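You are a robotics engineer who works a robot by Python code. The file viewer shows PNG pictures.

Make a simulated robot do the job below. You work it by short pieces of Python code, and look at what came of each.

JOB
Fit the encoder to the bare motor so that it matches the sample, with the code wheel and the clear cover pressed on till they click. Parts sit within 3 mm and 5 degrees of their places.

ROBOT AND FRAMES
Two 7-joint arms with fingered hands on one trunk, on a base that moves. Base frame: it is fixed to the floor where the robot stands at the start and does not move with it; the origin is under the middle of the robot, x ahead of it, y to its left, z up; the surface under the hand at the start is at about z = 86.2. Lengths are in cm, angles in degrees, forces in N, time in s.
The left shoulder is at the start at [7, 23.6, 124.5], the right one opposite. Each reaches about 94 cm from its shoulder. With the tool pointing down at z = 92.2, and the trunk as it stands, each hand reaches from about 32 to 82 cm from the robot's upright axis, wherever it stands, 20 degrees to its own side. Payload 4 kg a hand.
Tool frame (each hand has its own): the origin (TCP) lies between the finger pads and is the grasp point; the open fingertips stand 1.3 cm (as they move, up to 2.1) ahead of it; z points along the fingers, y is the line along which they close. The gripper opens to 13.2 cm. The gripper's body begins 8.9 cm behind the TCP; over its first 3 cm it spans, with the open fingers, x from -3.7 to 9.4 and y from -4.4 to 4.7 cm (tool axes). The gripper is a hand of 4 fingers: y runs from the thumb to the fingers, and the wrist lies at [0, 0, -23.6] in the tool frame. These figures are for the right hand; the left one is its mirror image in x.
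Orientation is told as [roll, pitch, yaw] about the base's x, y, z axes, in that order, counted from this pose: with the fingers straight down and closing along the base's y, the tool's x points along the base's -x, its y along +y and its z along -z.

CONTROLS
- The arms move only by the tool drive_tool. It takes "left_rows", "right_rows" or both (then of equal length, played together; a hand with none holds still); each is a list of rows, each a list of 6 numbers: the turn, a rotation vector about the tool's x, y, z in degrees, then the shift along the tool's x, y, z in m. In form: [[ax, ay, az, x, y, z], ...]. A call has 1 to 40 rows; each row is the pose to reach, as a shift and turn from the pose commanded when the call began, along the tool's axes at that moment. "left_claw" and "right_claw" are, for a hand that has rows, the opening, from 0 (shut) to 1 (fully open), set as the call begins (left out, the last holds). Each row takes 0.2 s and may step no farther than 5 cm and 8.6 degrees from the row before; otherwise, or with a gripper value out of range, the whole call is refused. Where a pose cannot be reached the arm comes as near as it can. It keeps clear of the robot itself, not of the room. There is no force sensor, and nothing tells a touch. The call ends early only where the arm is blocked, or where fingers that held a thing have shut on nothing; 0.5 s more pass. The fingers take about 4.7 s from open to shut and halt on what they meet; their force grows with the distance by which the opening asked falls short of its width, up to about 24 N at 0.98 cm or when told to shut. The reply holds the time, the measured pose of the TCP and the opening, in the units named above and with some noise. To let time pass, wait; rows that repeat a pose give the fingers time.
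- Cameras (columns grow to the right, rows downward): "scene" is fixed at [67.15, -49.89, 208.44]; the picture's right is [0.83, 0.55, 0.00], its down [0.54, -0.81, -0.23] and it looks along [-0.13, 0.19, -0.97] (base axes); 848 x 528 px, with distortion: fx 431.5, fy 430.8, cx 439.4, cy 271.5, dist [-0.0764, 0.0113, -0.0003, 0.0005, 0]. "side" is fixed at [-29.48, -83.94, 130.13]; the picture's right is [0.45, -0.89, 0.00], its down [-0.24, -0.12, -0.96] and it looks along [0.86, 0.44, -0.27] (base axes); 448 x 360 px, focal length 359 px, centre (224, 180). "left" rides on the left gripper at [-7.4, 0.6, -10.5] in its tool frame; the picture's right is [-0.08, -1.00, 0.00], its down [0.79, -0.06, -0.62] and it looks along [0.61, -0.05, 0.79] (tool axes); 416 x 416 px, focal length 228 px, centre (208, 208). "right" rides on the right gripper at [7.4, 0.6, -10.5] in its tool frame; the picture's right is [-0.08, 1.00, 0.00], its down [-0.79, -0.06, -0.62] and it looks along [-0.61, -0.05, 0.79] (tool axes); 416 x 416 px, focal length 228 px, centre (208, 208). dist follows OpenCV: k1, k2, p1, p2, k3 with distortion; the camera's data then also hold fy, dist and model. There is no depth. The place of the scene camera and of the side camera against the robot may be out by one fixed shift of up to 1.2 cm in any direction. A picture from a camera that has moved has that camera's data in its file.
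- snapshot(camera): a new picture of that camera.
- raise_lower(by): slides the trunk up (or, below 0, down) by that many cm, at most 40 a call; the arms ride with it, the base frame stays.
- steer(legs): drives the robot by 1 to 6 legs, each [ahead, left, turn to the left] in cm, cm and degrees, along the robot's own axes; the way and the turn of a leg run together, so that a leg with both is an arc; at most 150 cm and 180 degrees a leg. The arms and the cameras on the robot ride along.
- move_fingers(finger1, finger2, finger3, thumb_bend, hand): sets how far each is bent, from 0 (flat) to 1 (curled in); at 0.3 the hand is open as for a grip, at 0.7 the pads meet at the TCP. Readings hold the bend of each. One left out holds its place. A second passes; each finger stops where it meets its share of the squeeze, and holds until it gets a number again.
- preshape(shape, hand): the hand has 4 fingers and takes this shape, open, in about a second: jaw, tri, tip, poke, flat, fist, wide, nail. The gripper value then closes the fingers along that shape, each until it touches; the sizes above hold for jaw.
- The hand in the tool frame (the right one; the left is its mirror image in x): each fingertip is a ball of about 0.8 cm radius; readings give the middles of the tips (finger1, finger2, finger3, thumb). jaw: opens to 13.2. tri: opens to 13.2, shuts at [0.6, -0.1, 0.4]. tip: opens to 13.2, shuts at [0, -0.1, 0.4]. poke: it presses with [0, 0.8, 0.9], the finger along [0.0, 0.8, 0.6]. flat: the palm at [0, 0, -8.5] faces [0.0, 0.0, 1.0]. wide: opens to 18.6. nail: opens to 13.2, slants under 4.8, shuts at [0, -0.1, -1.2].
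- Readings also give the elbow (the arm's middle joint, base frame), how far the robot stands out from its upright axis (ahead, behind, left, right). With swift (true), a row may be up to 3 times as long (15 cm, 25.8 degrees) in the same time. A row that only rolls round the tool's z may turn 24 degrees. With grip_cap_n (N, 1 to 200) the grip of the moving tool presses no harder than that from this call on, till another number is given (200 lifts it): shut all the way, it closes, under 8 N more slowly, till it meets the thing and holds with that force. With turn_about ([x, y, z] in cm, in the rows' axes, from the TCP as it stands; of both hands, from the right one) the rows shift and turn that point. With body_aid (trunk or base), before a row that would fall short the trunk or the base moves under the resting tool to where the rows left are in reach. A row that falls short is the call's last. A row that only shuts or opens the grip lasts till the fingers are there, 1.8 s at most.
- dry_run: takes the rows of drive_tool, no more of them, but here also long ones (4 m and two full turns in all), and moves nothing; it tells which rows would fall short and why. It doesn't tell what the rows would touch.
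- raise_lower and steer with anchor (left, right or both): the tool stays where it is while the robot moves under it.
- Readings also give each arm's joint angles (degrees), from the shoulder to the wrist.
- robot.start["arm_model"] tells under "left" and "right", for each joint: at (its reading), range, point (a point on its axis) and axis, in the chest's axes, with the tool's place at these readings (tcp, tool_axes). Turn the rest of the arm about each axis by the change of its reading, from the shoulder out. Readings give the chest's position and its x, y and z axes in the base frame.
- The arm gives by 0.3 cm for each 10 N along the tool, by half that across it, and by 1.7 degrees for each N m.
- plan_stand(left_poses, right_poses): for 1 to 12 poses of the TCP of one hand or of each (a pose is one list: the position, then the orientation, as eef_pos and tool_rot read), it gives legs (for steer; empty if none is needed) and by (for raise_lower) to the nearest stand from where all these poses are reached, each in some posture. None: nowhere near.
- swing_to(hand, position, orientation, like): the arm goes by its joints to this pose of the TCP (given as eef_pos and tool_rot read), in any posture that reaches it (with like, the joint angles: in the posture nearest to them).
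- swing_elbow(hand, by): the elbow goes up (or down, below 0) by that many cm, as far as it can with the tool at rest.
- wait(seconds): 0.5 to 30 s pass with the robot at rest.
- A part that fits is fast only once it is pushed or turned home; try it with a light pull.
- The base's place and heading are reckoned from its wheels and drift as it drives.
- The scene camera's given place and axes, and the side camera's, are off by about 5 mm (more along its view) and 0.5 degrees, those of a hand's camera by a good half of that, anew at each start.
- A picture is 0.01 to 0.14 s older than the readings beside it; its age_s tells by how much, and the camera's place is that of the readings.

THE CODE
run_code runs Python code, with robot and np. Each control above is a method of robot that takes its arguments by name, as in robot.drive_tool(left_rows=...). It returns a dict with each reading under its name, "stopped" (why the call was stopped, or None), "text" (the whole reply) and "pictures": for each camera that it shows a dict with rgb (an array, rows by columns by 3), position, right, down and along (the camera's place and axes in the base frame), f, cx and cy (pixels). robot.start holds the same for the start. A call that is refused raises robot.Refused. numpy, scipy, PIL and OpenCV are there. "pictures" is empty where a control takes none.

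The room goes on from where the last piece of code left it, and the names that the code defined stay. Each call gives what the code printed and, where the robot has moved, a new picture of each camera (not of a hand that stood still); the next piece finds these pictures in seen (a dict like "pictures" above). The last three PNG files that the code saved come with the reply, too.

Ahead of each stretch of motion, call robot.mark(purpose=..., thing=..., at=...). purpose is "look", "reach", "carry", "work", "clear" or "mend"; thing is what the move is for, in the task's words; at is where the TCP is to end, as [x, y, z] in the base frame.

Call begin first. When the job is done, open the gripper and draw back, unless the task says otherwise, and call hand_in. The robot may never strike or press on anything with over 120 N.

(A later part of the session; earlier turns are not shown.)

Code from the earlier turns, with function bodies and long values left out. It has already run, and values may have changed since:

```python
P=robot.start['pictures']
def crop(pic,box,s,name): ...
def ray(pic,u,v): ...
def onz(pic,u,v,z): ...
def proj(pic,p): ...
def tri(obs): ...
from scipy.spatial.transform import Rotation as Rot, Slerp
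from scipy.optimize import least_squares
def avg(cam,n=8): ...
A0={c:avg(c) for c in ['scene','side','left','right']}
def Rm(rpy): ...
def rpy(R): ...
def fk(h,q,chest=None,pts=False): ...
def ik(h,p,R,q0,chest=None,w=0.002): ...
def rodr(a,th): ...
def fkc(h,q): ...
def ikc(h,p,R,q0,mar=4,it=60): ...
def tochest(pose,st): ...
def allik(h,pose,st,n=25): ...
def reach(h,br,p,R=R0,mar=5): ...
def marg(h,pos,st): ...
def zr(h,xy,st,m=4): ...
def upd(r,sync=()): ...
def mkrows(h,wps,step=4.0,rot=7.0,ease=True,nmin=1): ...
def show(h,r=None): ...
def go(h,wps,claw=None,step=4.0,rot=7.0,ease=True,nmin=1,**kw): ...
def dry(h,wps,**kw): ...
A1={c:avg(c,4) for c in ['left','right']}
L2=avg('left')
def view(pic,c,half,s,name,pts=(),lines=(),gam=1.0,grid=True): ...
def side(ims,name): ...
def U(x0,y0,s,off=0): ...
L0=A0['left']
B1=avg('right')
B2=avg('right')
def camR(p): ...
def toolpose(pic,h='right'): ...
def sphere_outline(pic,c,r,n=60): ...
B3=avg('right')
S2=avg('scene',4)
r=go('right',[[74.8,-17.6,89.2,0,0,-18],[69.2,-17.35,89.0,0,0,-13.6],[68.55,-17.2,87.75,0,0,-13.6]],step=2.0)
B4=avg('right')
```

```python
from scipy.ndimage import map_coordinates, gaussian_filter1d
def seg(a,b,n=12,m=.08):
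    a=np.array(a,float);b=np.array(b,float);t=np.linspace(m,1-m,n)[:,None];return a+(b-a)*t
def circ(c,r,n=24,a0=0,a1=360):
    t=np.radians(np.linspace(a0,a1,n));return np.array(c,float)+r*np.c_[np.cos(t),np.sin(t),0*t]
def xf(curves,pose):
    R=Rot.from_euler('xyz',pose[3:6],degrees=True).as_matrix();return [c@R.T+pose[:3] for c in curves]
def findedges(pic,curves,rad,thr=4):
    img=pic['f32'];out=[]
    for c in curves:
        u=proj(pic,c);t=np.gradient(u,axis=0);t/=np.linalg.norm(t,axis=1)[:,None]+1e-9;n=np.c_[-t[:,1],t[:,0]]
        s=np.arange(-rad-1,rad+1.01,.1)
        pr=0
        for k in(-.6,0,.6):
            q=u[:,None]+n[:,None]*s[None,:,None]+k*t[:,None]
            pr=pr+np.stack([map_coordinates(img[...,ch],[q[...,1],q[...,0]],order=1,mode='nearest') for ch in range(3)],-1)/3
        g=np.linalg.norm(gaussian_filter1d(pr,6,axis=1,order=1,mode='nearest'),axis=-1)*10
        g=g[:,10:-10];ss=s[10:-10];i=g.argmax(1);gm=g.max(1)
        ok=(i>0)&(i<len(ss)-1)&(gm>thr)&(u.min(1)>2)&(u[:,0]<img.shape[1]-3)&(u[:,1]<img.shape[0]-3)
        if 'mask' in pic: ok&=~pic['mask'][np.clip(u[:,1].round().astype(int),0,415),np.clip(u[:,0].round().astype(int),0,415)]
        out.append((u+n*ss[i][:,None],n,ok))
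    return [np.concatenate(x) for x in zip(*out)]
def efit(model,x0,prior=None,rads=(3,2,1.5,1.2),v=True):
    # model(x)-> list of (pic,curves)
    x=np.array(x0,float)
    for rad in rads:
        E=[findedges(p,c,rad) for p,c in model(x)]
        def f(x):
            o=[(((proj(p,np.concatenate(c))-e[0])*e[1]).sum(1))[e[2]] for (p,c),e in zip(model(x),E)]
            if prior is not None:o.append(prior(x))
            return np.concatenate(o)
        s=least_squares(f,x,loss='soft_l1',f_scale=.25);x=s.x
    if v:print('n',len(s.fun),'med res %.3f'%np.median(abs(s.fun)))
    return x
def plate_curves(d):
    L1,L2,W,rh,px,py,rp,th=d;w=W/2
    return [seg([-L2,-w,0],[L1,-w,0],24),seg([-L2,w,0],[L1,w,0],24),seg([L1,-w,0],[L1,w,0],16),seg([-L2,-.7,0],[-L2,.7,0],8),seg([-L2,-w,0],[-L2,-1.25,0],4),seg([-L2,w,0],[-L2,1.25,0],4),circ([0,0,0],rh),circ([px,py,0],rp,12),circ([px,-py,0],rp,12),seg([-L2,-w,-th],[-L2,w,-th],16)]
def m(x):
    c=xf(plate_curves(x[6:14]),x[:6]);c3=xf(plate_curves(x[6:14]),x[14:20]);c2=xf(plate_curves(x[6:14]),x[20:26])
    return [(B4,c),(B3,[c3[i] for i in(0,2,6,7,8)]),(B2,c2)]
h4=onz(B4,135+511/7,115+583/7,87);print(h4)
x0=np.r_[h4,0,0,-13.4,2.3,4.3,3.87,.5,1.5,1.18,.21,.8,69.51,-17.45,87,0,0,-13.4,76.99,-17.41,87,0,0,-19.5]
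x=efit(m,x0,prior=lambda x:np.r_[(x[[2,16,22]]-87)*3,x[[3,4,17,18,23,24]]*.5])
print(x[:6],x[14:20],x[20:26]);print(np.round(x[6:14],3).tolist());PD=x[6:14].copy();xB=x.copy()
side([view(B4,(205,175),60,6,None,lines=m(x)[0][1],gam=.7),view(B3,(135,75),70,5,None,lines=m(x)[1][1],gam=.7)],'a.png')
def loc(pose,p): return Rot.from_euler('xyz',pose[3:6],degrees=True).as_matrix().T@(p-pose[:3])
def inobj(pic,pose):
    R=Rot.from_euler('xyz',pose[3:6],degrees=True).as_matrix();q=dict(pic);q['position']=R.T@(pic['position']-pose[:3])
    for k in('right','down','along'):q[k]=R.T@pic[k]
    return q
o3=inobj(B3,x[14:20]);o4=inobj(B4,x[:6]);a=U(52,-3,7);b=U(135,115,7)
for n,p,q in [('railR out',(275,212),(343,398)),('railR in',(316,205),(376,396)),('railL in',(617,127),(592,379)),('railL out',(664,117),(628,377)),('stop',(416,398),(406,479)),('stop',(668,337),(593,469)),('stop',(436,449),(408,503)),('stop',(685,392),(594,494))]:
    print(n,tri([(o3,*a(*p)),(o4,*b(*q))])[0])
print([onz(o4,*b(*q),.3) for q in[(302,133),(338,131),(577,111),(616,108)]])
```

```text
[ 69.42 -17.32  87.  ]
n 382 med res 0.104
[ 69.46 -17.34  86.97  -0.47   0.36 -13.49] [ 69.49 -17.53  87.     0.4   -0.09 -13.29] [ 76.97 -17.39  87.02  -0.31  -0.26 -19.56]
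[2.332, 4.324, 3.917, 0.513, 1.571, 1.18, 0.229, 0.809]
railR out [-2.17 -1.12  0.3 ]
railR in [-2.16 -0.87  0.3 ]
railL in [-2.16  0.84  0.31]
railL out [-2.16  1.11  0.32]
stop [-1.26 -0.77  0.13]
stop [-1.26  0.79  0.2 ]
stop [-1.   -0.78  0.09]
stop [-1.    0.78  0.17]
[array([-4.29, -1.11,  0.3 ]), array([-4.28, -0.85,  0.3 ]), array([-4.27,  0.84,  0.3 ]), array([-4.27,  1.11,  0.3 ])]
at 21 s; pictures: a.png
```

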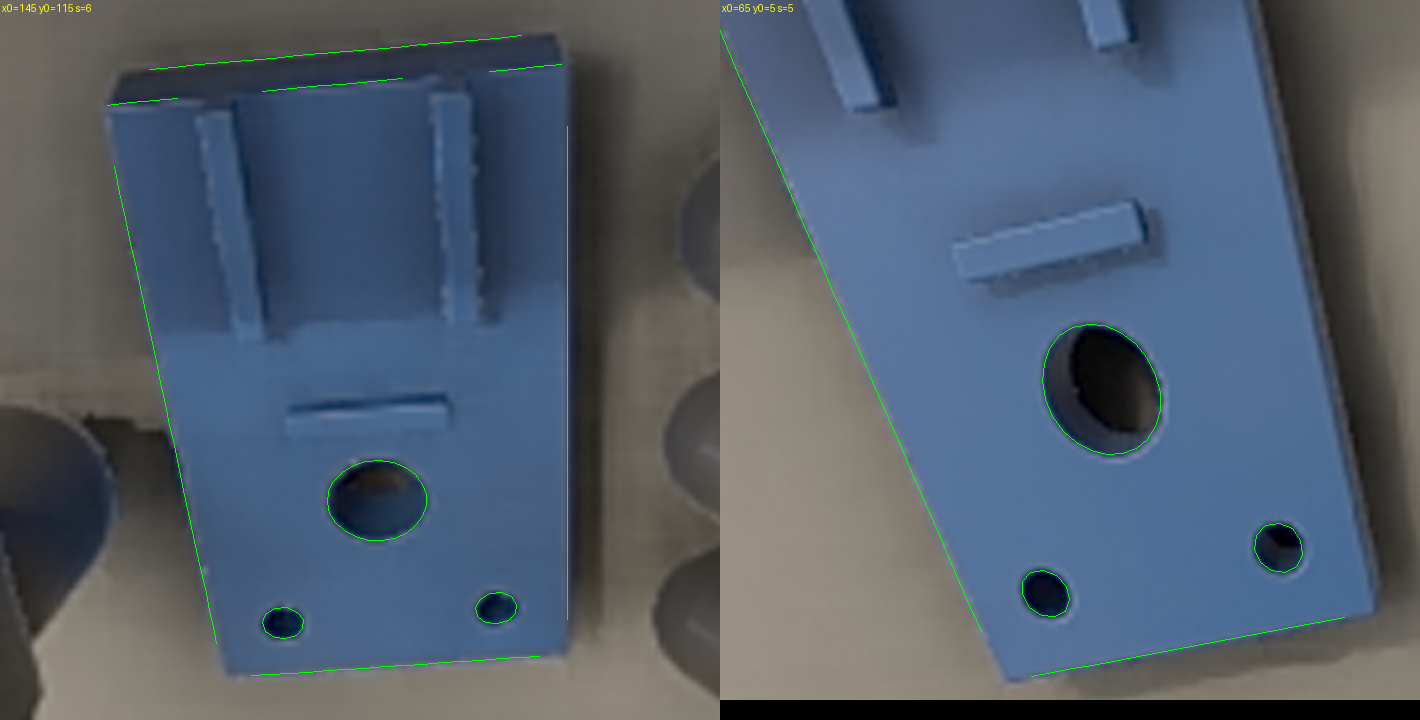

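```python
robot.mark(purpose='reach',thing='encoder base plate',at=[68.5,-17.3,87.45])
r=go('right',[[68.45,-17.28,87.42,0,0,-13.4]],ease=False)
r=go('right',[[68.45,-17.28,87.42,0,0,-13.4]],claw=0.0,ease=False,grip_cap_n=12)
print(r['right_fingertips'],r['right_bend'])
B5=avg('right');print(toolpose(B5)[0],rpy(toolpose(B5)[1]))
view(B5,(210,190),75,7,'a.png',gam=.7)
```

```text
t 22.0 right [68.59, -17.15, 87.63] [0.1, -0.2, -13.5] open 5.58 q [79.5, 39.6, -123.6, 72.9, -48.8, 2.8, 67.2] elb [51.85, -31.81, 137.2] chest [6.63, 0.25, 144.45] stopped: None
t 23.7 right [68.46, -17.2, 87.63] [0.1, -0.1, -13.5] open 3.66 q [79.4, 39.6, -123.6, 73.0, -48.8, 2.7, 67.2] elb [51.85, -31.81, 137.2] chest [6.63, 0.25, 144.45] stopped: None
[[2.36, 2.55, 0.44], [-0.01, 2.56, 0.47], [-2.34, 2.58, 0.51], [-0.01, -2.74, 0.28]] [0.59, 0.59, 0.59, 0.59]
[ 68.41 -17.15  87.49] [  0.26  -0.16 -13.34]
at 24 s; pictures: scene, right, side, a.png
```

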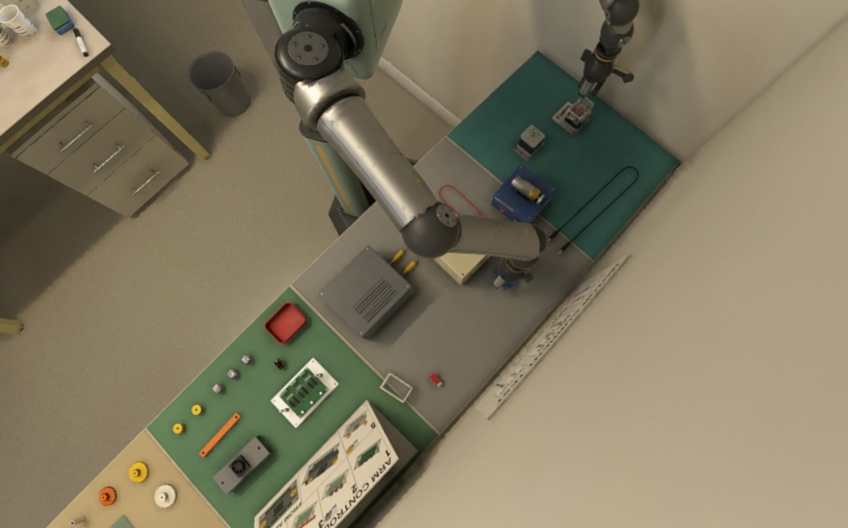

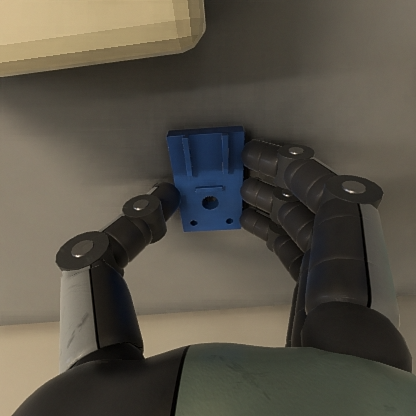

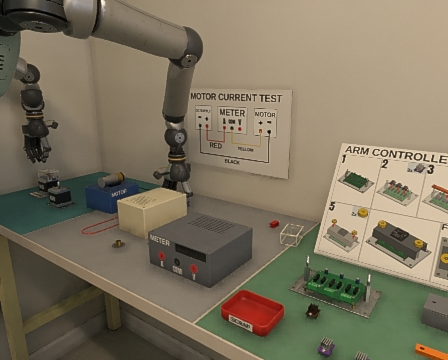

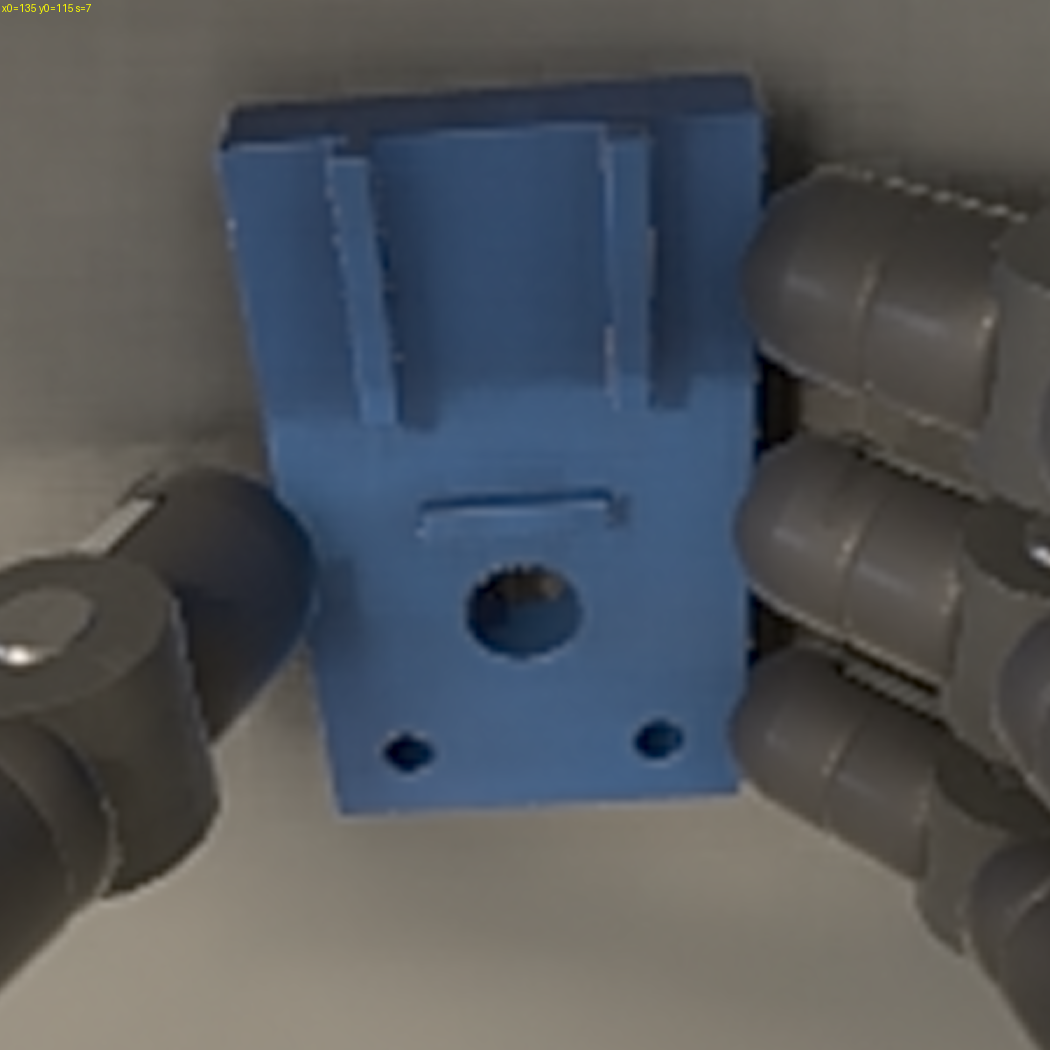

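```python
robot.mark(purpose='carry',thing='encoder base plate',at=[52.5,22.1,93.9])
r=go('right',[[68.45,-17.28,89.3,0,0,-13.4]],step=0.8,ease=False)
print(r['right_fingertips'],r['right_bend'])
B6=avg('right')
side([view(B5,(210,180),60,6,None,gam=.7),view(B6,(210,180),60,6,None,gam=.7)],'a.png')
CTn=(np.array([7.4,0.6,-10.55]),np.mean([Rm(x).T@camR(p) for p,x in((B1,[0,0.1,-18.9]),(B2,[-.1,.2,-19]),(B3,[-.2,-.1,-19.5]),(B4,[0,-.3,-14]),(B5,[.1,-.1,-13.5]),(P['right'],[.2,0,.1]))],0))
def intool(pic):
    q=dict(pic);q['position']=CTn[0];u,s,vt=np.linalg.svd(CTn[1]);Rr=u@vt
    q['right'],q['down'],q['along']=Rr.T;return q
def plate_held(d):
    L1,L2,W,rh,px,py,rp,th=d;w=W/2
    return [seg([-L2,w,0],[-1.8,w,0],14),seg([.7,w,0],[L1,w,0],8),seg([-L2,-w,0],[-3.6,-w,0],5)]+plate_curves(d)[2:]
def fitplate(pic,x0):
    return efit(lambda x:[(pic,xf(plate_held(PD),x))],x0,rads=(4,3,2,1.5,1.2))
for p in(B5,B6):
    q=intool(p);h=onz(q,135+524/7,115+612/7,.6)
    print(fitplate(q,np.r_[h,180,0,180]))
```

```text
t 24.6 right [68.44, -17.25, 89.38] [0.1, -0.2, -13.5] open 3.58 q [81.4, 41.2, -123.0, 75.9, -50.8, 2.0, 67.7] elb [51.58, -32.55, 138.66] chest [6.64, 0.24, 144.45] stopped: None
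[[2.36, 2.55, 0.44], [-0.01, 2.56, 0.47], [-2.27, 2.5, 0.51], [-0.01, -2.74, 0.28]] [0.59, 0.59, 0.59, 0.59]
n 114 med res 0.116
[ -0.96   0.05   0.68 179.46  -0.38 180.78]
n 116 med res 0.108
[ -0.99   0.04   0.78 179.24  -0.18 180.96]
at 25 s; pictures: scene, right, side, a.png
```

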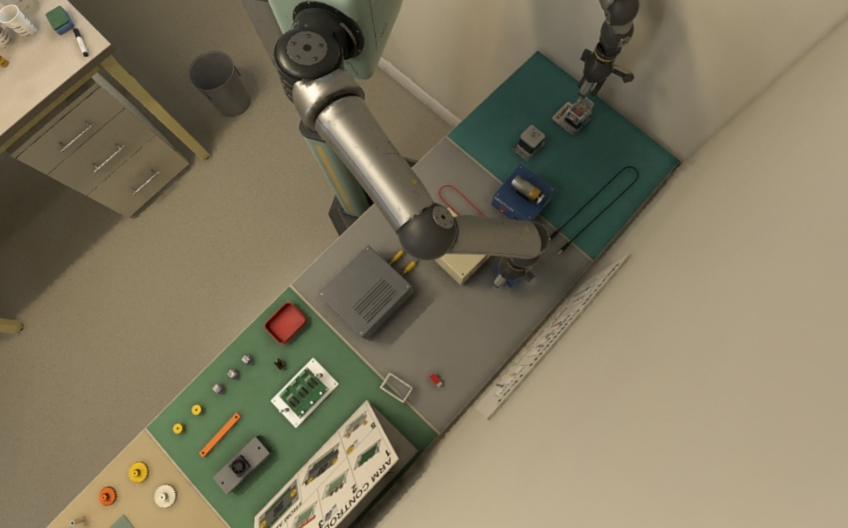

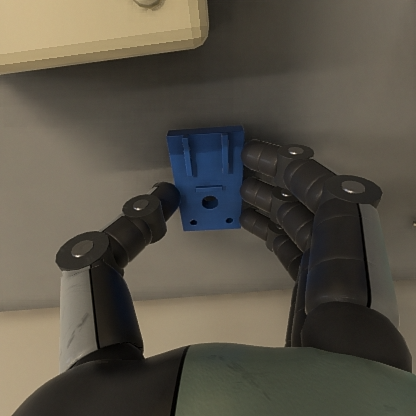

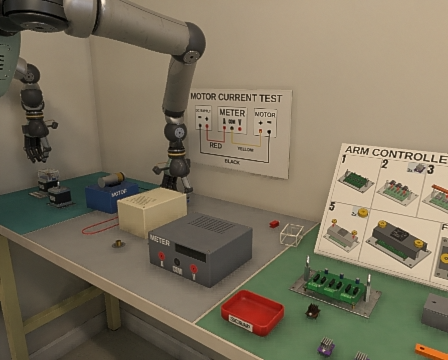

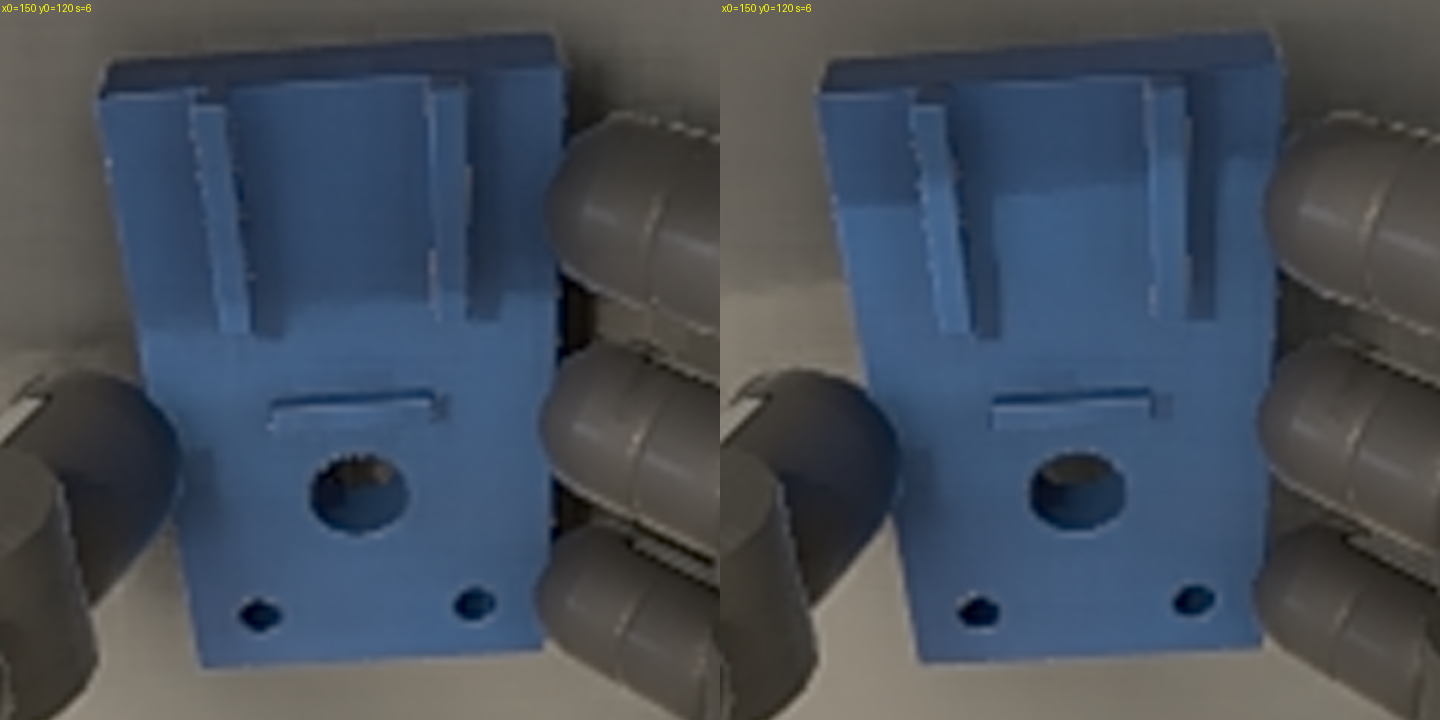

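```python
r=upd(robot.wait(seconds=1.0));show('right');print(r['right_fingertips'])
B7=avg('right')
q=intool(B7);xh=fitplate(q,[-0.99,0.04,0.78,179.24,-0.18,180.96]);print(xh)
```

```text
t 25.6 right [68.44, -17.23, 89.34] [0.0, -0.1, -13.5] open 3.58 q [81.4, 41.1, -123.0, 75.9, -50.8, 2.1, 67.7] elb [51.58, -32.55, 138.66] chest [6.67, 0.24, 144.44] stopped: None
[[2.36, 2.55, 0.44], [-0.01, 2.56, 0.47], [-2.27, 2.5, 0.51], [-0.01, -2.74, 0.28]]
n 116 med res 0.108
[ -0.98   0.04   0.78 179.27  -0.2  180.95]
at 26 s; pictures: scene, side
```

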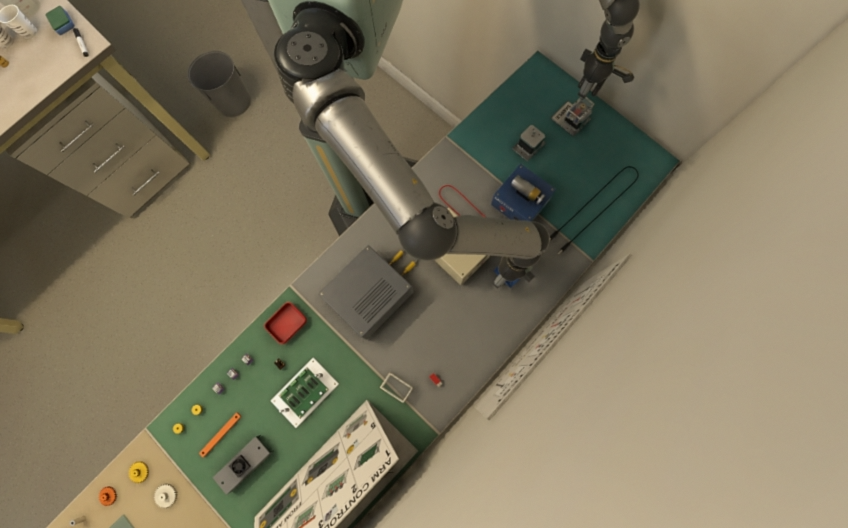

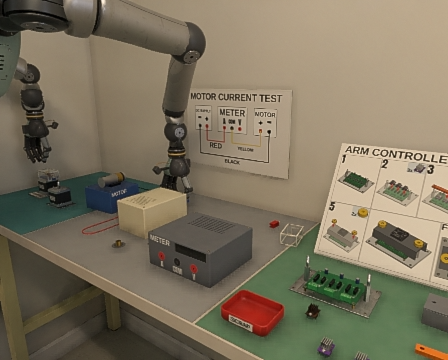

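```python
def cylsil(pic,pose,c,r,z0,z1,n=6):
    o=loc(pose,pic['position']);d=np.r_[c,0][:2]-o[:2];d/=np.linalg.norm(d);e=np.array([-d[1],d[0]])
    return [seg(np.r_[np.array(c)+s*r*e,z0],np.r_[np.array(c)+s*r*e,z1],n,.15) for s in(1,-1)]
def arc(pic,pose,c,r,near=True,n=9,w=70):
    o=loc(pose,pic['position']);a=np.degrees(np.arctan2(o[1]-c[1],o[0]-c[0]))+(0 if near else 180);return [circ(c,r,n,a-w,a+w)]
def motor_top(d):
    a,c=d[:2];b=a-c;V=[(a,-b),(a,b),(b,a),(-b,a),(-a,b),(-a,-b),(-b,-a),(b,-a)]
    return [seg([*V[i],0],[*V[(i+1)%8],0],16 if i%2==0 else 3,.05 if i%2==0 else .3) for i in range(8)]
def motor_curves(pic,pose,d):
    a,c,r1,h1,r2,h2,px,py,rp,hp=d[:10]
    C=motor_top(d)+cylsil(pic,pose,(0,0),r1,0,h1)+cylsil(pic,pose,(0,0),r2,h1+.3,h2)+arc(pic,pose,[0,0,0],r1)+arc(pic,pose,[0,0,h2],r2,False)
    for s in(1,-1):C+=cylsil(pic,pose,(px,s*py),rp,0,hp,4)+arc(pic,pose,[px,s*py,0],rp,n=4)
    return C
def mount(d,which):
    ml,mw,H=d[10:13];V=[(ml,-mw),(ml,mw),(-ml,mw),(-ml,-mw)]
    return [seg([*V[i],-H],[*V[(i+1)%4],-H],14) for i in which]
L4=avg('left',10)
def m(x):
    d=x[:13];o=[]
    for i,(p,w) in enumerate(((L0,[2,3]),(L2,[0,3]),(L4,[0,3]))):
        ps=x[13+6*i:19+6*i];C=motor_curves(p,ps,d)+mount(d,w)
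        if p is L4:C+=arc(p,ps,[0,0,d[3]],d[2])+arc(p,ps,[0,0,d[3]],d[4])+arc(p,ps,[0,0,d[5]],d[4])+arc(p,ps,[d[6],d[7],d[9]],d[8],n=4)
        o.append((p,xf(C,ps)))
    return o
d0=[2.85,.5,.42,1.05,.3,2.3,1.57,1.18,.15,.65,4.45,3.2,5.7]
def pnp(pic,pts,uv,x0,wr=1.,wz=1.):
    x0=np.array(x0,float)
    return least_squares(lambda x:np.r_[(proj(pic,xf([np.array(pts,float)],x)[0])-np.array(uv)).ravel(),(x[3:5]-x0[3:5])*wr,(x[2]-x0[2])*wz],x0).x
g=[52.7,23.1,92.5,0,0,79.8];pts=[[0,0,2.3],[2.35,-2.85,0],[-2.35,-2.85,0],[2.85,2.35,0],[-2.35,2.85,0]]
a=U(-.5,-.5,8);b=U(220,133,8);c=U(295,143,9)
p0=pnp(L0,pts,[a(*q) for q in[(210,402),(92,105),(455,208),(145,515),(503,640)]],g)
p2=pnp(L2,pts,[b(*q) for q in[(444,578),(345,265),(660,360),(160,555),(458,665)]],g)
p4=pnp(L4,pts,[c(*q) for q in[(698,742),(540,355),(922,438),(248,708),(595,803)]],g)
print(p0,p2,p4)
x=efit(m,np.r_[d0,p0,p2,p4],prior=lambda x:np.r_[(x[6]-PD[4])*100,(x[7]-PD[5])*100,x[[16,17,22,23,28,29]]*1.],rads=(2,1.5,1.2,1.0))
print(np.round(x[:13],3).tolist());print(x[13:].reshape(3,6));MD=x[:13].copy();xM=x.copy()
side([view(p,[52.7,23.1,90.5],52,7,None,lines=c) for p,c in m(x)[1:]],'a.png')
r=dry('right',[[68,-16.5,99,0,0,-8],[60,-5,103,0,0,25],[50.5,11,101,0,0,75],[52.5,22.1,97.2,0,0,80]])
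```

```text
[52.51 23.24 92.34  0.25  0.2  79.95] [52.48 22.86 92.01 -0.04  0.06 79.77] [52.68 23.02 92.26  0.07 -0.48 79.96]
n 529 med res 0.101
[2.792, 0.503, 0.412, 1.137, 0.276, 2.457, 1.571, 1.18, 0.178, 0.797, 4.484, 3.185, 5.429]
[[52.57 22.9  92.85  0.61 -0.21 80.32]
 [52.72 23.04 92.4   0.07  0.01 79.64]
 [52.88 23.27 92.51 -0.07 -0.17 79.84]]
23 every row is in reach
right fingertips at the last pose, as now bent (base frame): [[49.7, 20.3, 96.7], [50.1, 22.6, 96.7], [50.6, 24.8, 96.7], [55.3, 21.7, 96.9]]
at 26 s; pictures: scene, side, a.png
```

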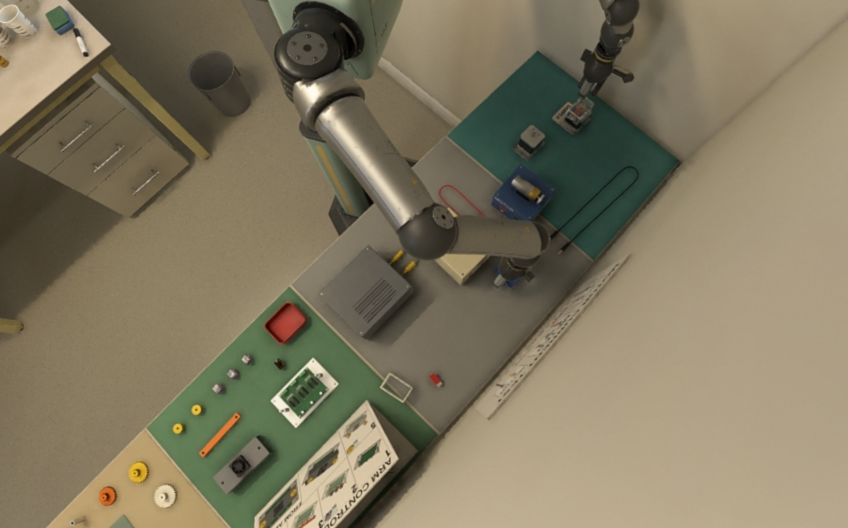

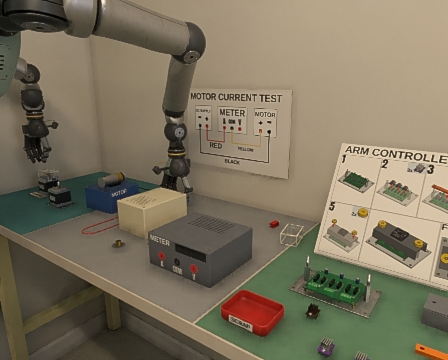

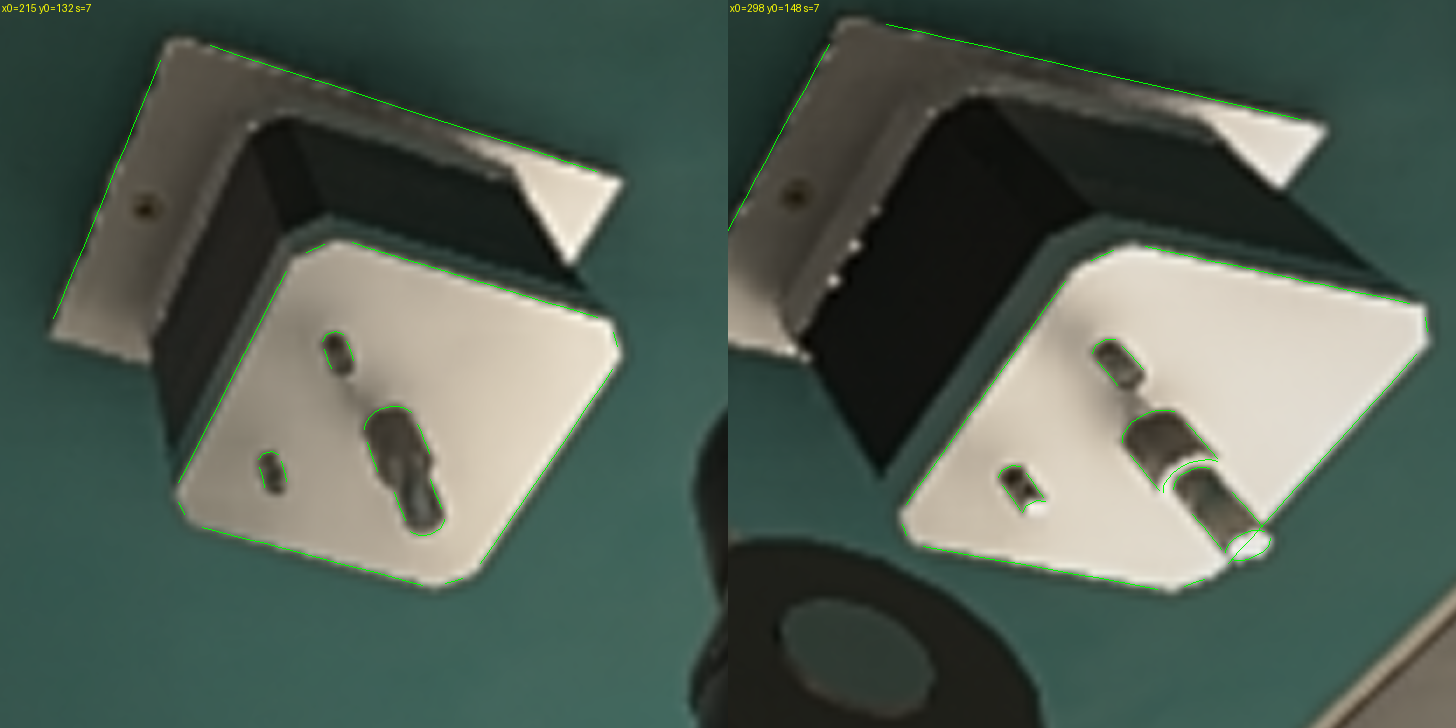

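```python
PD=xB[6:14]*1.02;MD=xM[:13]*1.02
r=go('right',[[68,-16.5,99,0,0,-8],[60,-5,103,0,0,25],[50.8,11,100.5,0,0,79]],step=3.0,rot=6.5)
C1=avg('right');print(toolpose(C1)[0],rpy(toolpose(C1)[1]))
xh=fitplate(intool(C1),[-1.15,0.04,1.0,179.24,-0.18,180.96]);print(xh)
view(C1,(210,235),80,6,'a.png',gam=.7,lines=xf(motor_top(MD),np.array([52.7,23.1,92.3,0,0,79.8])))
```

```text
t 31.0 right [50.75, 11.19, 100.43] [0.0, 0.0, 78.7] open 3.58 q [95.5, 9.6, -120.7, 100.0, -59.8, 0.2, 26.9] elb [53.53, -13.5, 146.18] chest [6.55, 0.35, 144.49] stopped: None
[ 50.93  11.   100.33] [ 0.13  0.08 79.04]
n 115 med res 0.195
[ -1.13   0.03   0.94 179.47  -1.33 180.77]
at 31 s; pictures: scene, right, side, a.png
```

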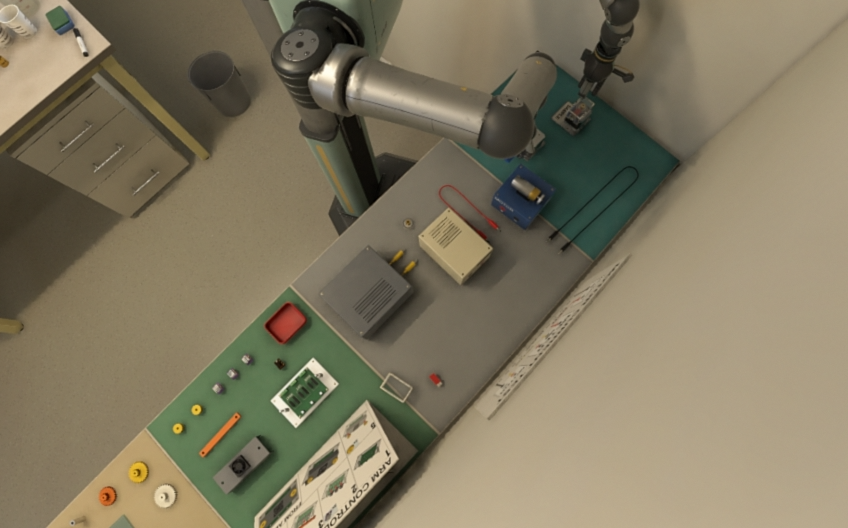

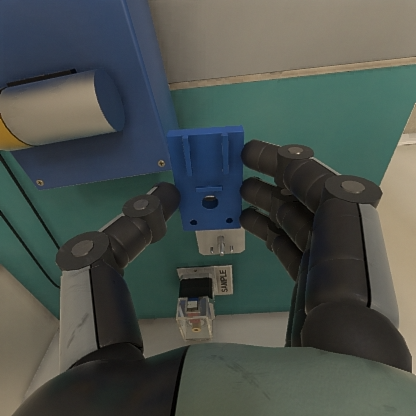

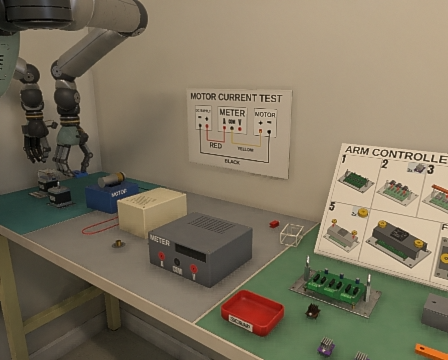

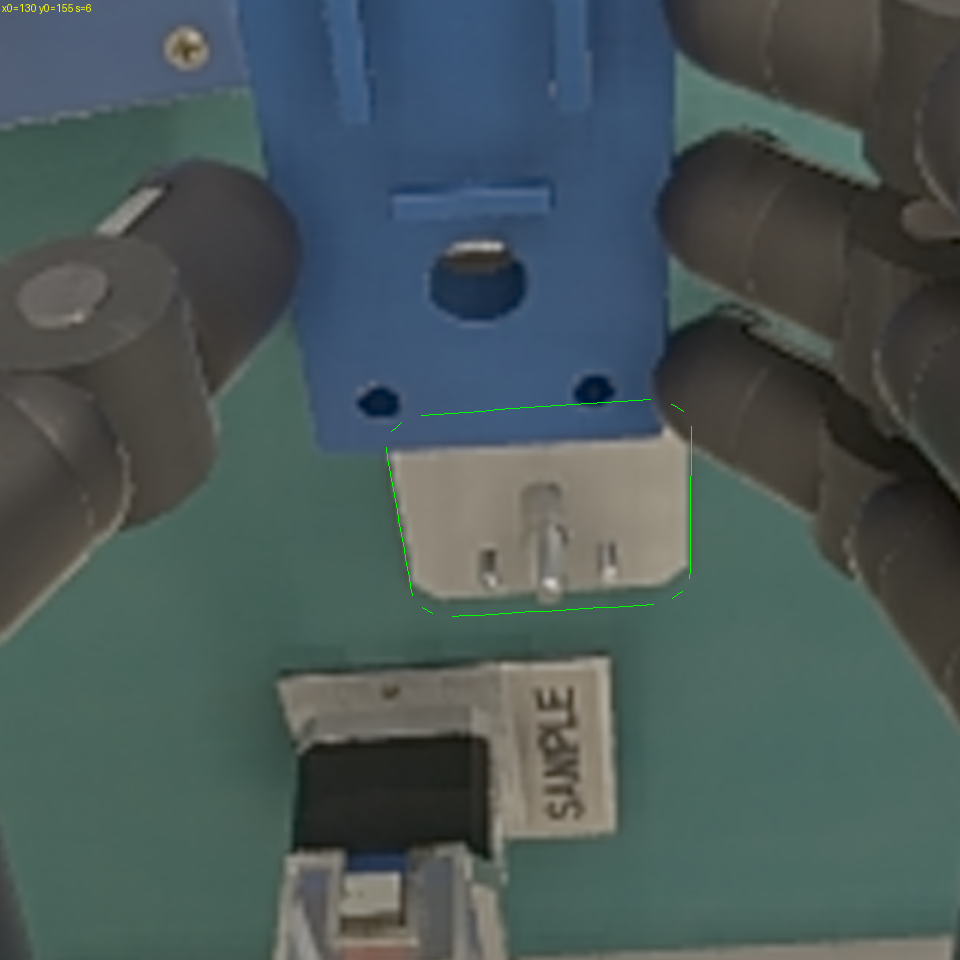

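```python
r=go('right',[[52.5,21.8,97.2,0,0,80.6]],step=2.5)
C2=avg('right');D2=avg('left');print(toolpose(C2)[0],rpy(toolpose(C2)[1]))
view(C2,(208,150),(85,95),5.5,'a.png',gam=.7,lines=xf(motor_top(MD)+mount(MD,[0,1,2,3]),np.array([52.7,22.8,92.1,0,0,79.8])))
view(D2,(350,215),(66,75),7,'b.png',gam=.7)
```

```text
t 33.3 right [52.68, 21.8, 97.1] [-0.3, 0.1, 80.6] open 3.58 q [89.1, -8.1, -121.2, 72.1, -59.9, 7.8, 18.9] elb [49.78, -3.49, 142.43] chest [6.71, 0.55, 144.52] stopped: None
[52.78 21.71 97.09] [-0.03  0.03 80.7 ]
at 33 s; pictures: scene, right, side, a.png, b.png
```

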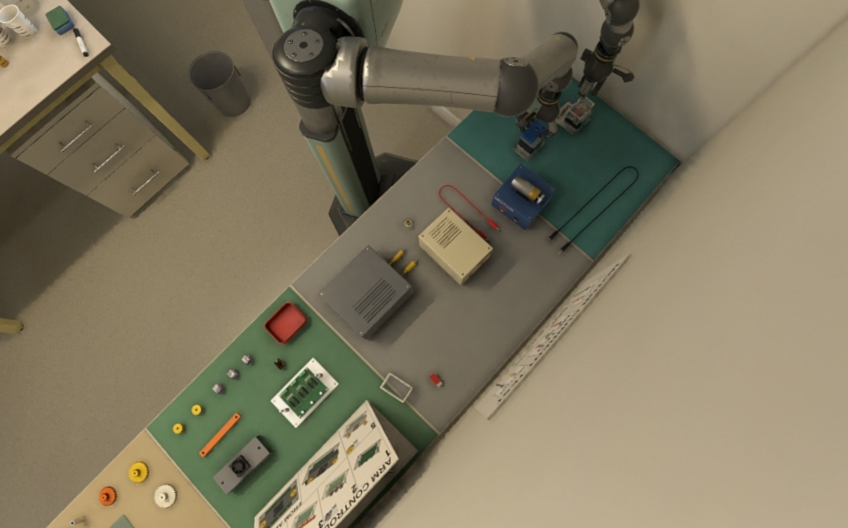

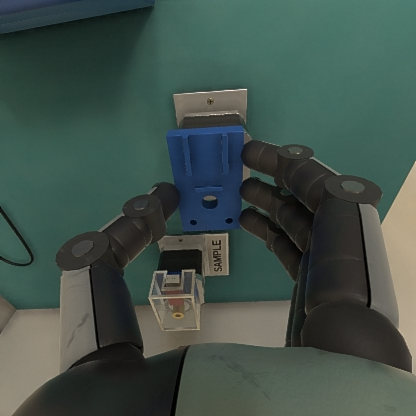

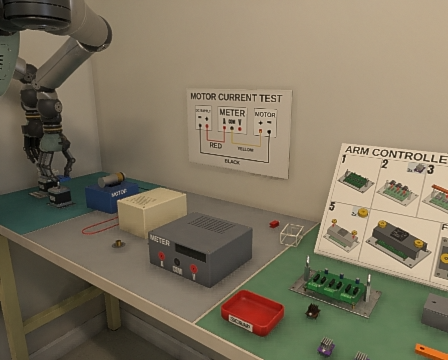

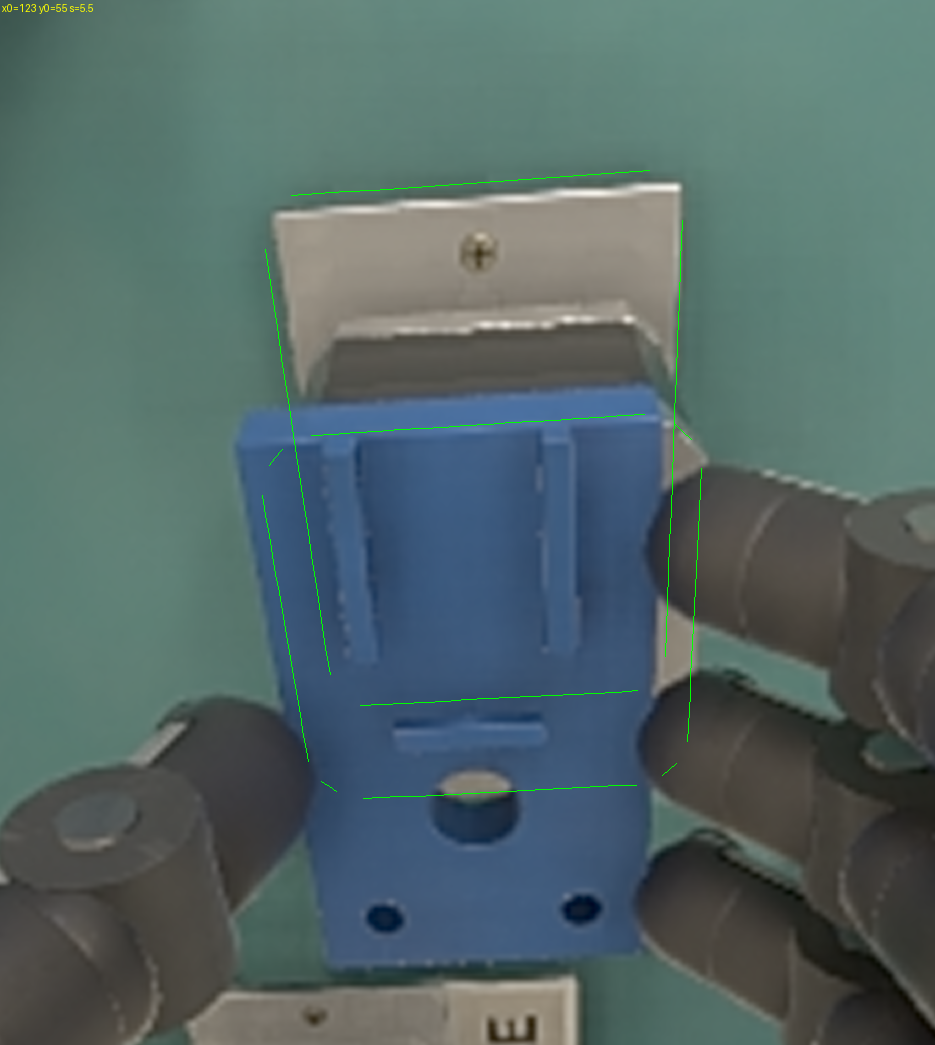

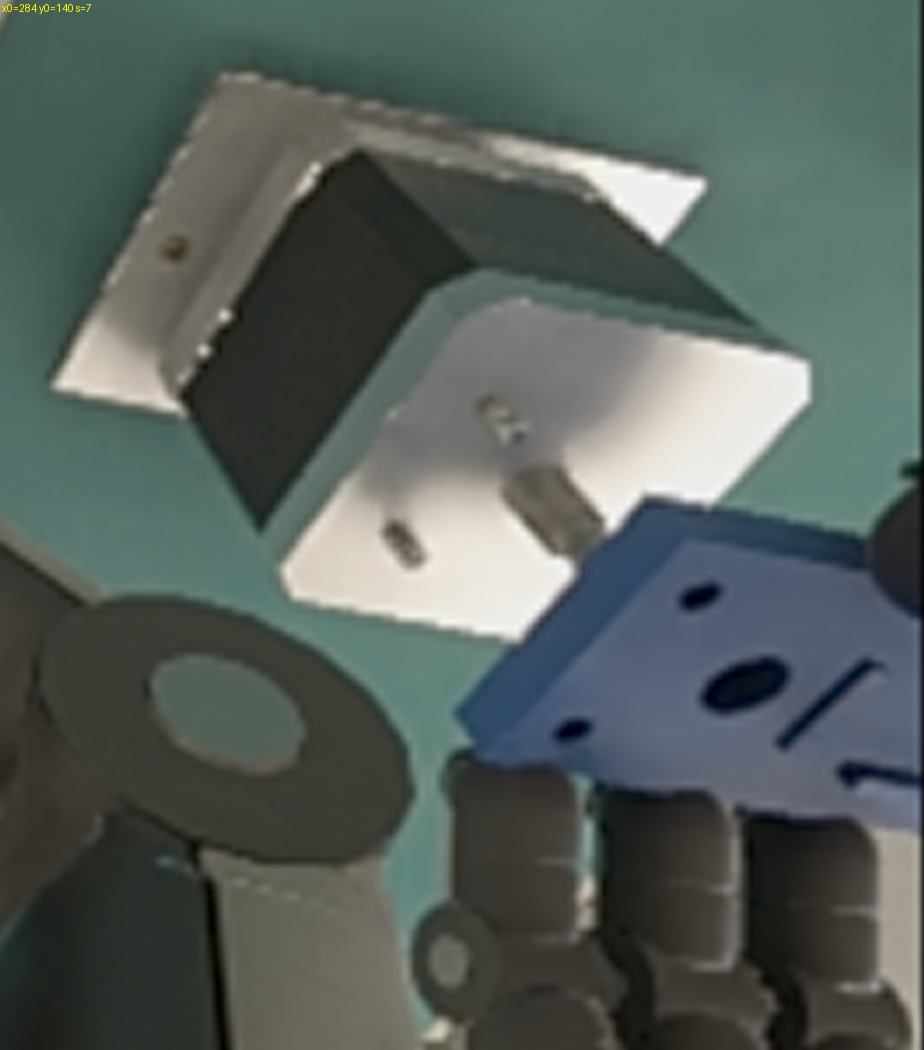

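```python
def comp(a,b):
    Ra=Rot.from_euler('xyz',a[3:6],degrees=True);Rb=Rot.from_euler('xyz',b[3:6],degrees=True)
    return np.r_[Ra.apply(b[:3])+a[:3],(Ra*Rb).as_euler('xyz',degrees=True)]
def inv(a):
    Ra=Rot.from_euler('xyz',a[3:6],degrees=True).inv();return np.r_[-Ra.apply(a[:3]),Ra.as_euler('xyz',degrees=True)]
def asL(p):
    q=dict(p)
    for k in('position','right','down','along'):q[k]=L4[k]
    return q
ML=xM[25:31].copy();ML[:3]=L4['position']+(ML[:3]-L4['position'])*1.02;print(ML)
def plate_left(d):
    L1,L2,W,rh,px,py,rp,th=d;w=W/2
    return [seg([L1,-w,-th],[L1,w,-th],14),seg([L1,-w,0],[L1,w,0],14),seg([L1,-w,-th],[-.3,-w,-th],10),seg([L1,-w,0],[.3,-w,0],10),circ([0,0,0],rh),circ([px,py,0],rp,12),circ([px,-py,0],rp,12)]
def mountR(ml,mw,H): return [seg([-ml,-mw,-H],[-ml,mw,-H],16),seg([-ml,mw,-H],[-2.2,mw,-H],12),seg([-ml,-mw,-H],[-2.2,-mw,-H],12)]
def fitboth(C,D,rel,mr,tops=(0,1,2,5,6,7),mnt=(4.4,3.1),v=True):
    D=asL(D)
    def m(x):
        rel,pl,pr=x[:6],x[6:12],x[12:18];T=motor_top(MD)
        cl=[T[i] if i!=2 else T[i][:6] for i in tops]+mount(MD,[0,3])
        return [(D,xf(cl,pl)+xf(plate_left(PD),comp(pl,rel))),(C,xf(mountR(x[18],x[19],5.6),pr)+xf(plate_held(PD),comp(pr,rel)))]
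    x=efit(m,np.r_[rel,ML,mr,mnt],prior=lambda x:np.r_[(x[6:9]-ML[:3])*10,(x[9:12]-ML[3:])*5,x[15:17]*3,(x[18:20]-mnt)*.5],rads=(3,2,1.5,1.2,1))
    print('rel',x[:6],'\nL',x[6:12],'\nR',x[12:18],x[18:])
    M=m(x);side([view(D,(350,215),(66,70),5.5,None,lines=M[0][1],gam=.7),view(C,(208,155),(55,85),4.5,None,lines=M[1][1],gam=.7)],'a.png')
    return x
a=U(284,140,7)
pw=pnp(asL(D2),[[0,0,0],[1.6,-1.2,0],[1.6,1.2,0],[2.38,-2,-.82],[2.38,2,-.82]],[a(745,685),a(699,597),a(573,730),a(645,497),a(455,713)],[52.8,23,96.2,0,0,80],wz=3)
rel=comp(inv(ML),pw);print(rel)
def toolvec(pic):
    q=intool(pic);Rt=camR(pic)@camR(q).T;return np.r_[pic['position']-Rt@q['position'],Rot.from_matrix(Rt).as_euler('xyz',degrees=True)]
xh=fitplate(intool(C2),xh);print(xh)
mr=comp(comp(toolvec(C2),xh),inv(rel));print(mr)
xx=fitboth(C2,D2,rel,mr)
```

```text
[52.6  22.95 92.14 -0.07 -0.17 79.84]
[-0.67 -0.17  4.11 -0.04  0.23  0.35]
n 115 med res 0.289
[ -1.13   0.02   0.94 179.91  -0.73 180.89]
[52.9  23.51 92.13 -0.21  0.5  79.32]
n 326 med res 0.190
rel [-0.19 -0.28  4.37 -0.49  0.42  0.07] 
L [52.65 22.8  92.16 -0.01 -0.22 79.84] 
R [52.68 23.1  91.86 -0.01  0.04 79.62] [3.74 3.18]
at 33 s; pictures: a.png
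```

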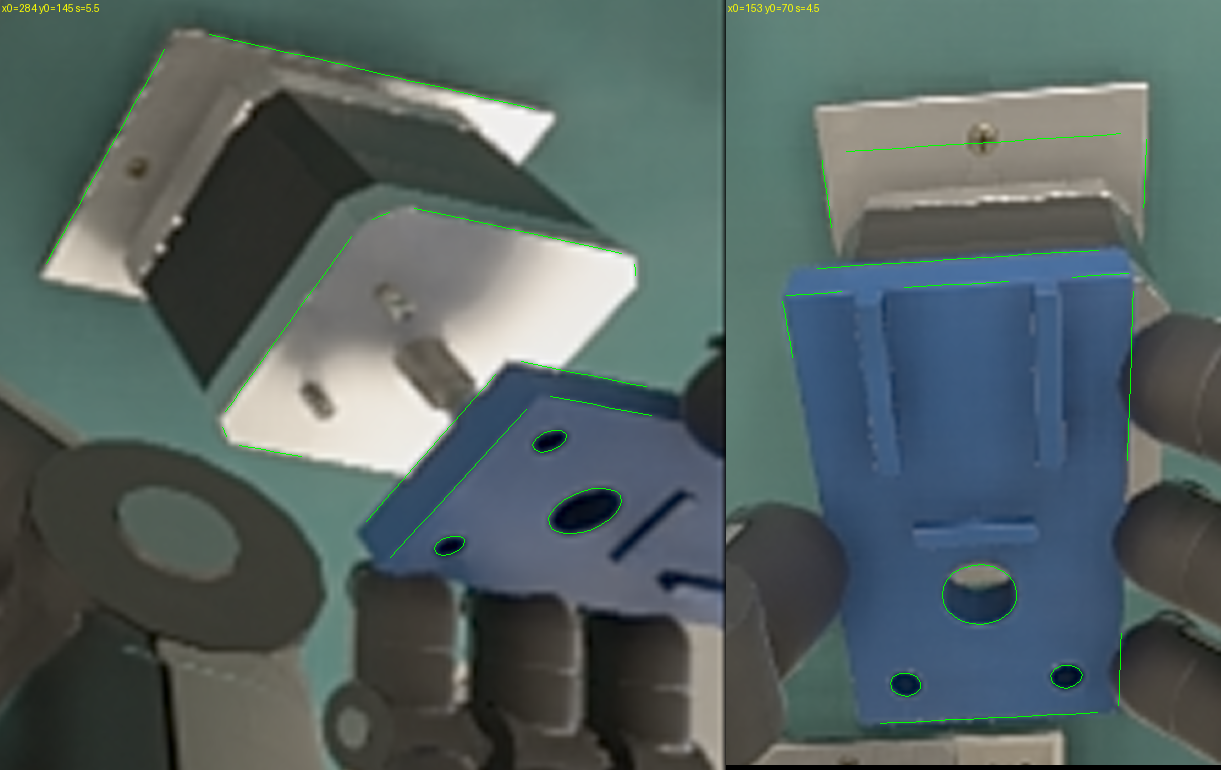

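```python
def scaled(pic,ps):
    q=ps.copy();q[:3]=pic['position']+(ps[:3]-pic['position'])*1.02;return q
def blob(pic,uv,r=3.):
    g=pic['f32'].mean(2);u=np.array(uv,float)
    for _ in range(5):
        Y,X=np.mgrid[int(u[1])-7:int(u[1])+9,int(u[0])-7:int(u[0])+9];d=np.hypot(X-u[0],Y-u[1]);G=pic['f32'][Y,X,2]
        ring=(d>r)&(d<r+1.5);A=np.c_[X[ring],Y[ring],np.ones(ring.sum())];c=np.linalg.lstsq(A,G[ring],rcond=None)[0]
        w=np.clip(c[0]*X+c[1]*Y+c[2]-G,0,None)*(d<=r);u=np.array([(w*X).sum(),(w*Y).sum()])/w.sum()
    return u
for pic,ps,uv in((L0,xM[13:19],(88.6,53.5)),(L2,xM[19:25],(235.7,161.6)),(L4,xM[25:31],(307.5,175.8))):
    u=blob(pic,uv);print(u,onz(inobj(pic,scaled(pic,ps)),*u,-5.4))
print(blob(C2,(210,100.8),4.2))
```

```text
[88.78 53.35] [-3.71 -0.08 -5.4 ]
[235.85 161.68] [ 3.79 -0.09 -5.4 ]
[307.65 175.92] [ 3.83 -0.09 -5.4 ]
[209.77 101.23]
at 33 s; pictures: none, as the robot has not moved
```

```python
def fitboth(C,D,rel,mr,tops=(0,1,2,5,6,7),mnt=(4.45,3.18),cl_part=None,cr_part=None,screw=True,extraR=[],wrel=0.,rads=(3,2,1.5,1.2,1),mR=None,out='a.png'):
    D=asL(D);mr=np.array(mr,float)
    cl_part=cl_part or plate_left(PD);cr_part=cr_part or plate_held(PD);mR=mR or (lambda a,b:mountR(a,b,5.6))
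    sp=np.array([[-3.68,0,-5.6]])
    if screw:
        su=blob(C,screw if screw is not True else proj(C,xf([sp],mr)[0]),4.4)
        w=xf([sp],mr)[0][0];mr[:3]+=onz(C,*su,w[2])-w
    def m(x):
        rel,pl,pr=x[:6],x[6:12],x[12:18];T=motor_top(MD)
        cl=[T[i] if i!=2 else T[i][:6] for i in tops]+mount(MD,[0,3])
        return [(D,xf(cl,pl)+xf(cl_part,comp(pl,rel))),(C,xf(mR(x[18],x[19])+extraR,pr)+xf(cr_part,comp(pr,rel)))]
    def pri(x):
        s=(proj(C,xf([sp],x[12:18])[0])-su) if screw else np.zeros(2)
        return np.r_[(x[6:9]-ML[:3])*10,(x[9:12]-ML[3:])*5,x[15:17]*3,(x[18:20]-mnt)*(2 if screw else 50),np.tile(s,8),x[3:5]*wrel]
    x=efit(m,np.r_[rel,ML,mr,mnt],prior=pri,rads=rads)
    print('rel',x[:6],'\nL',x[6:12],'\nR',x[12:18],x[18:])
    M=m(x);side([view(D,(350,215),(66,70),5.5,None,lines=M[0][1],gam=.7),view(C,(208,165),(60,85),4.5,None,lines=M[1][1],gam=.7)],out)
    return x
ML=xx[6:12].copy()
xx=fitboth(C2,D2,xx[:6],xx[12:18],screw=(210,101))
```

```text
n 351 med res 0.180
rel [-0.11 -0.3   4.43 -0.43  0.29 -0.26] 
L [52.65 22.79 92.15  0.05 -0.28 79.83] 
R [52.65 23.02 91.8  -0.05  0.13 79.97] [4.51 3.19]
at 33 s; pictures: a.png
```

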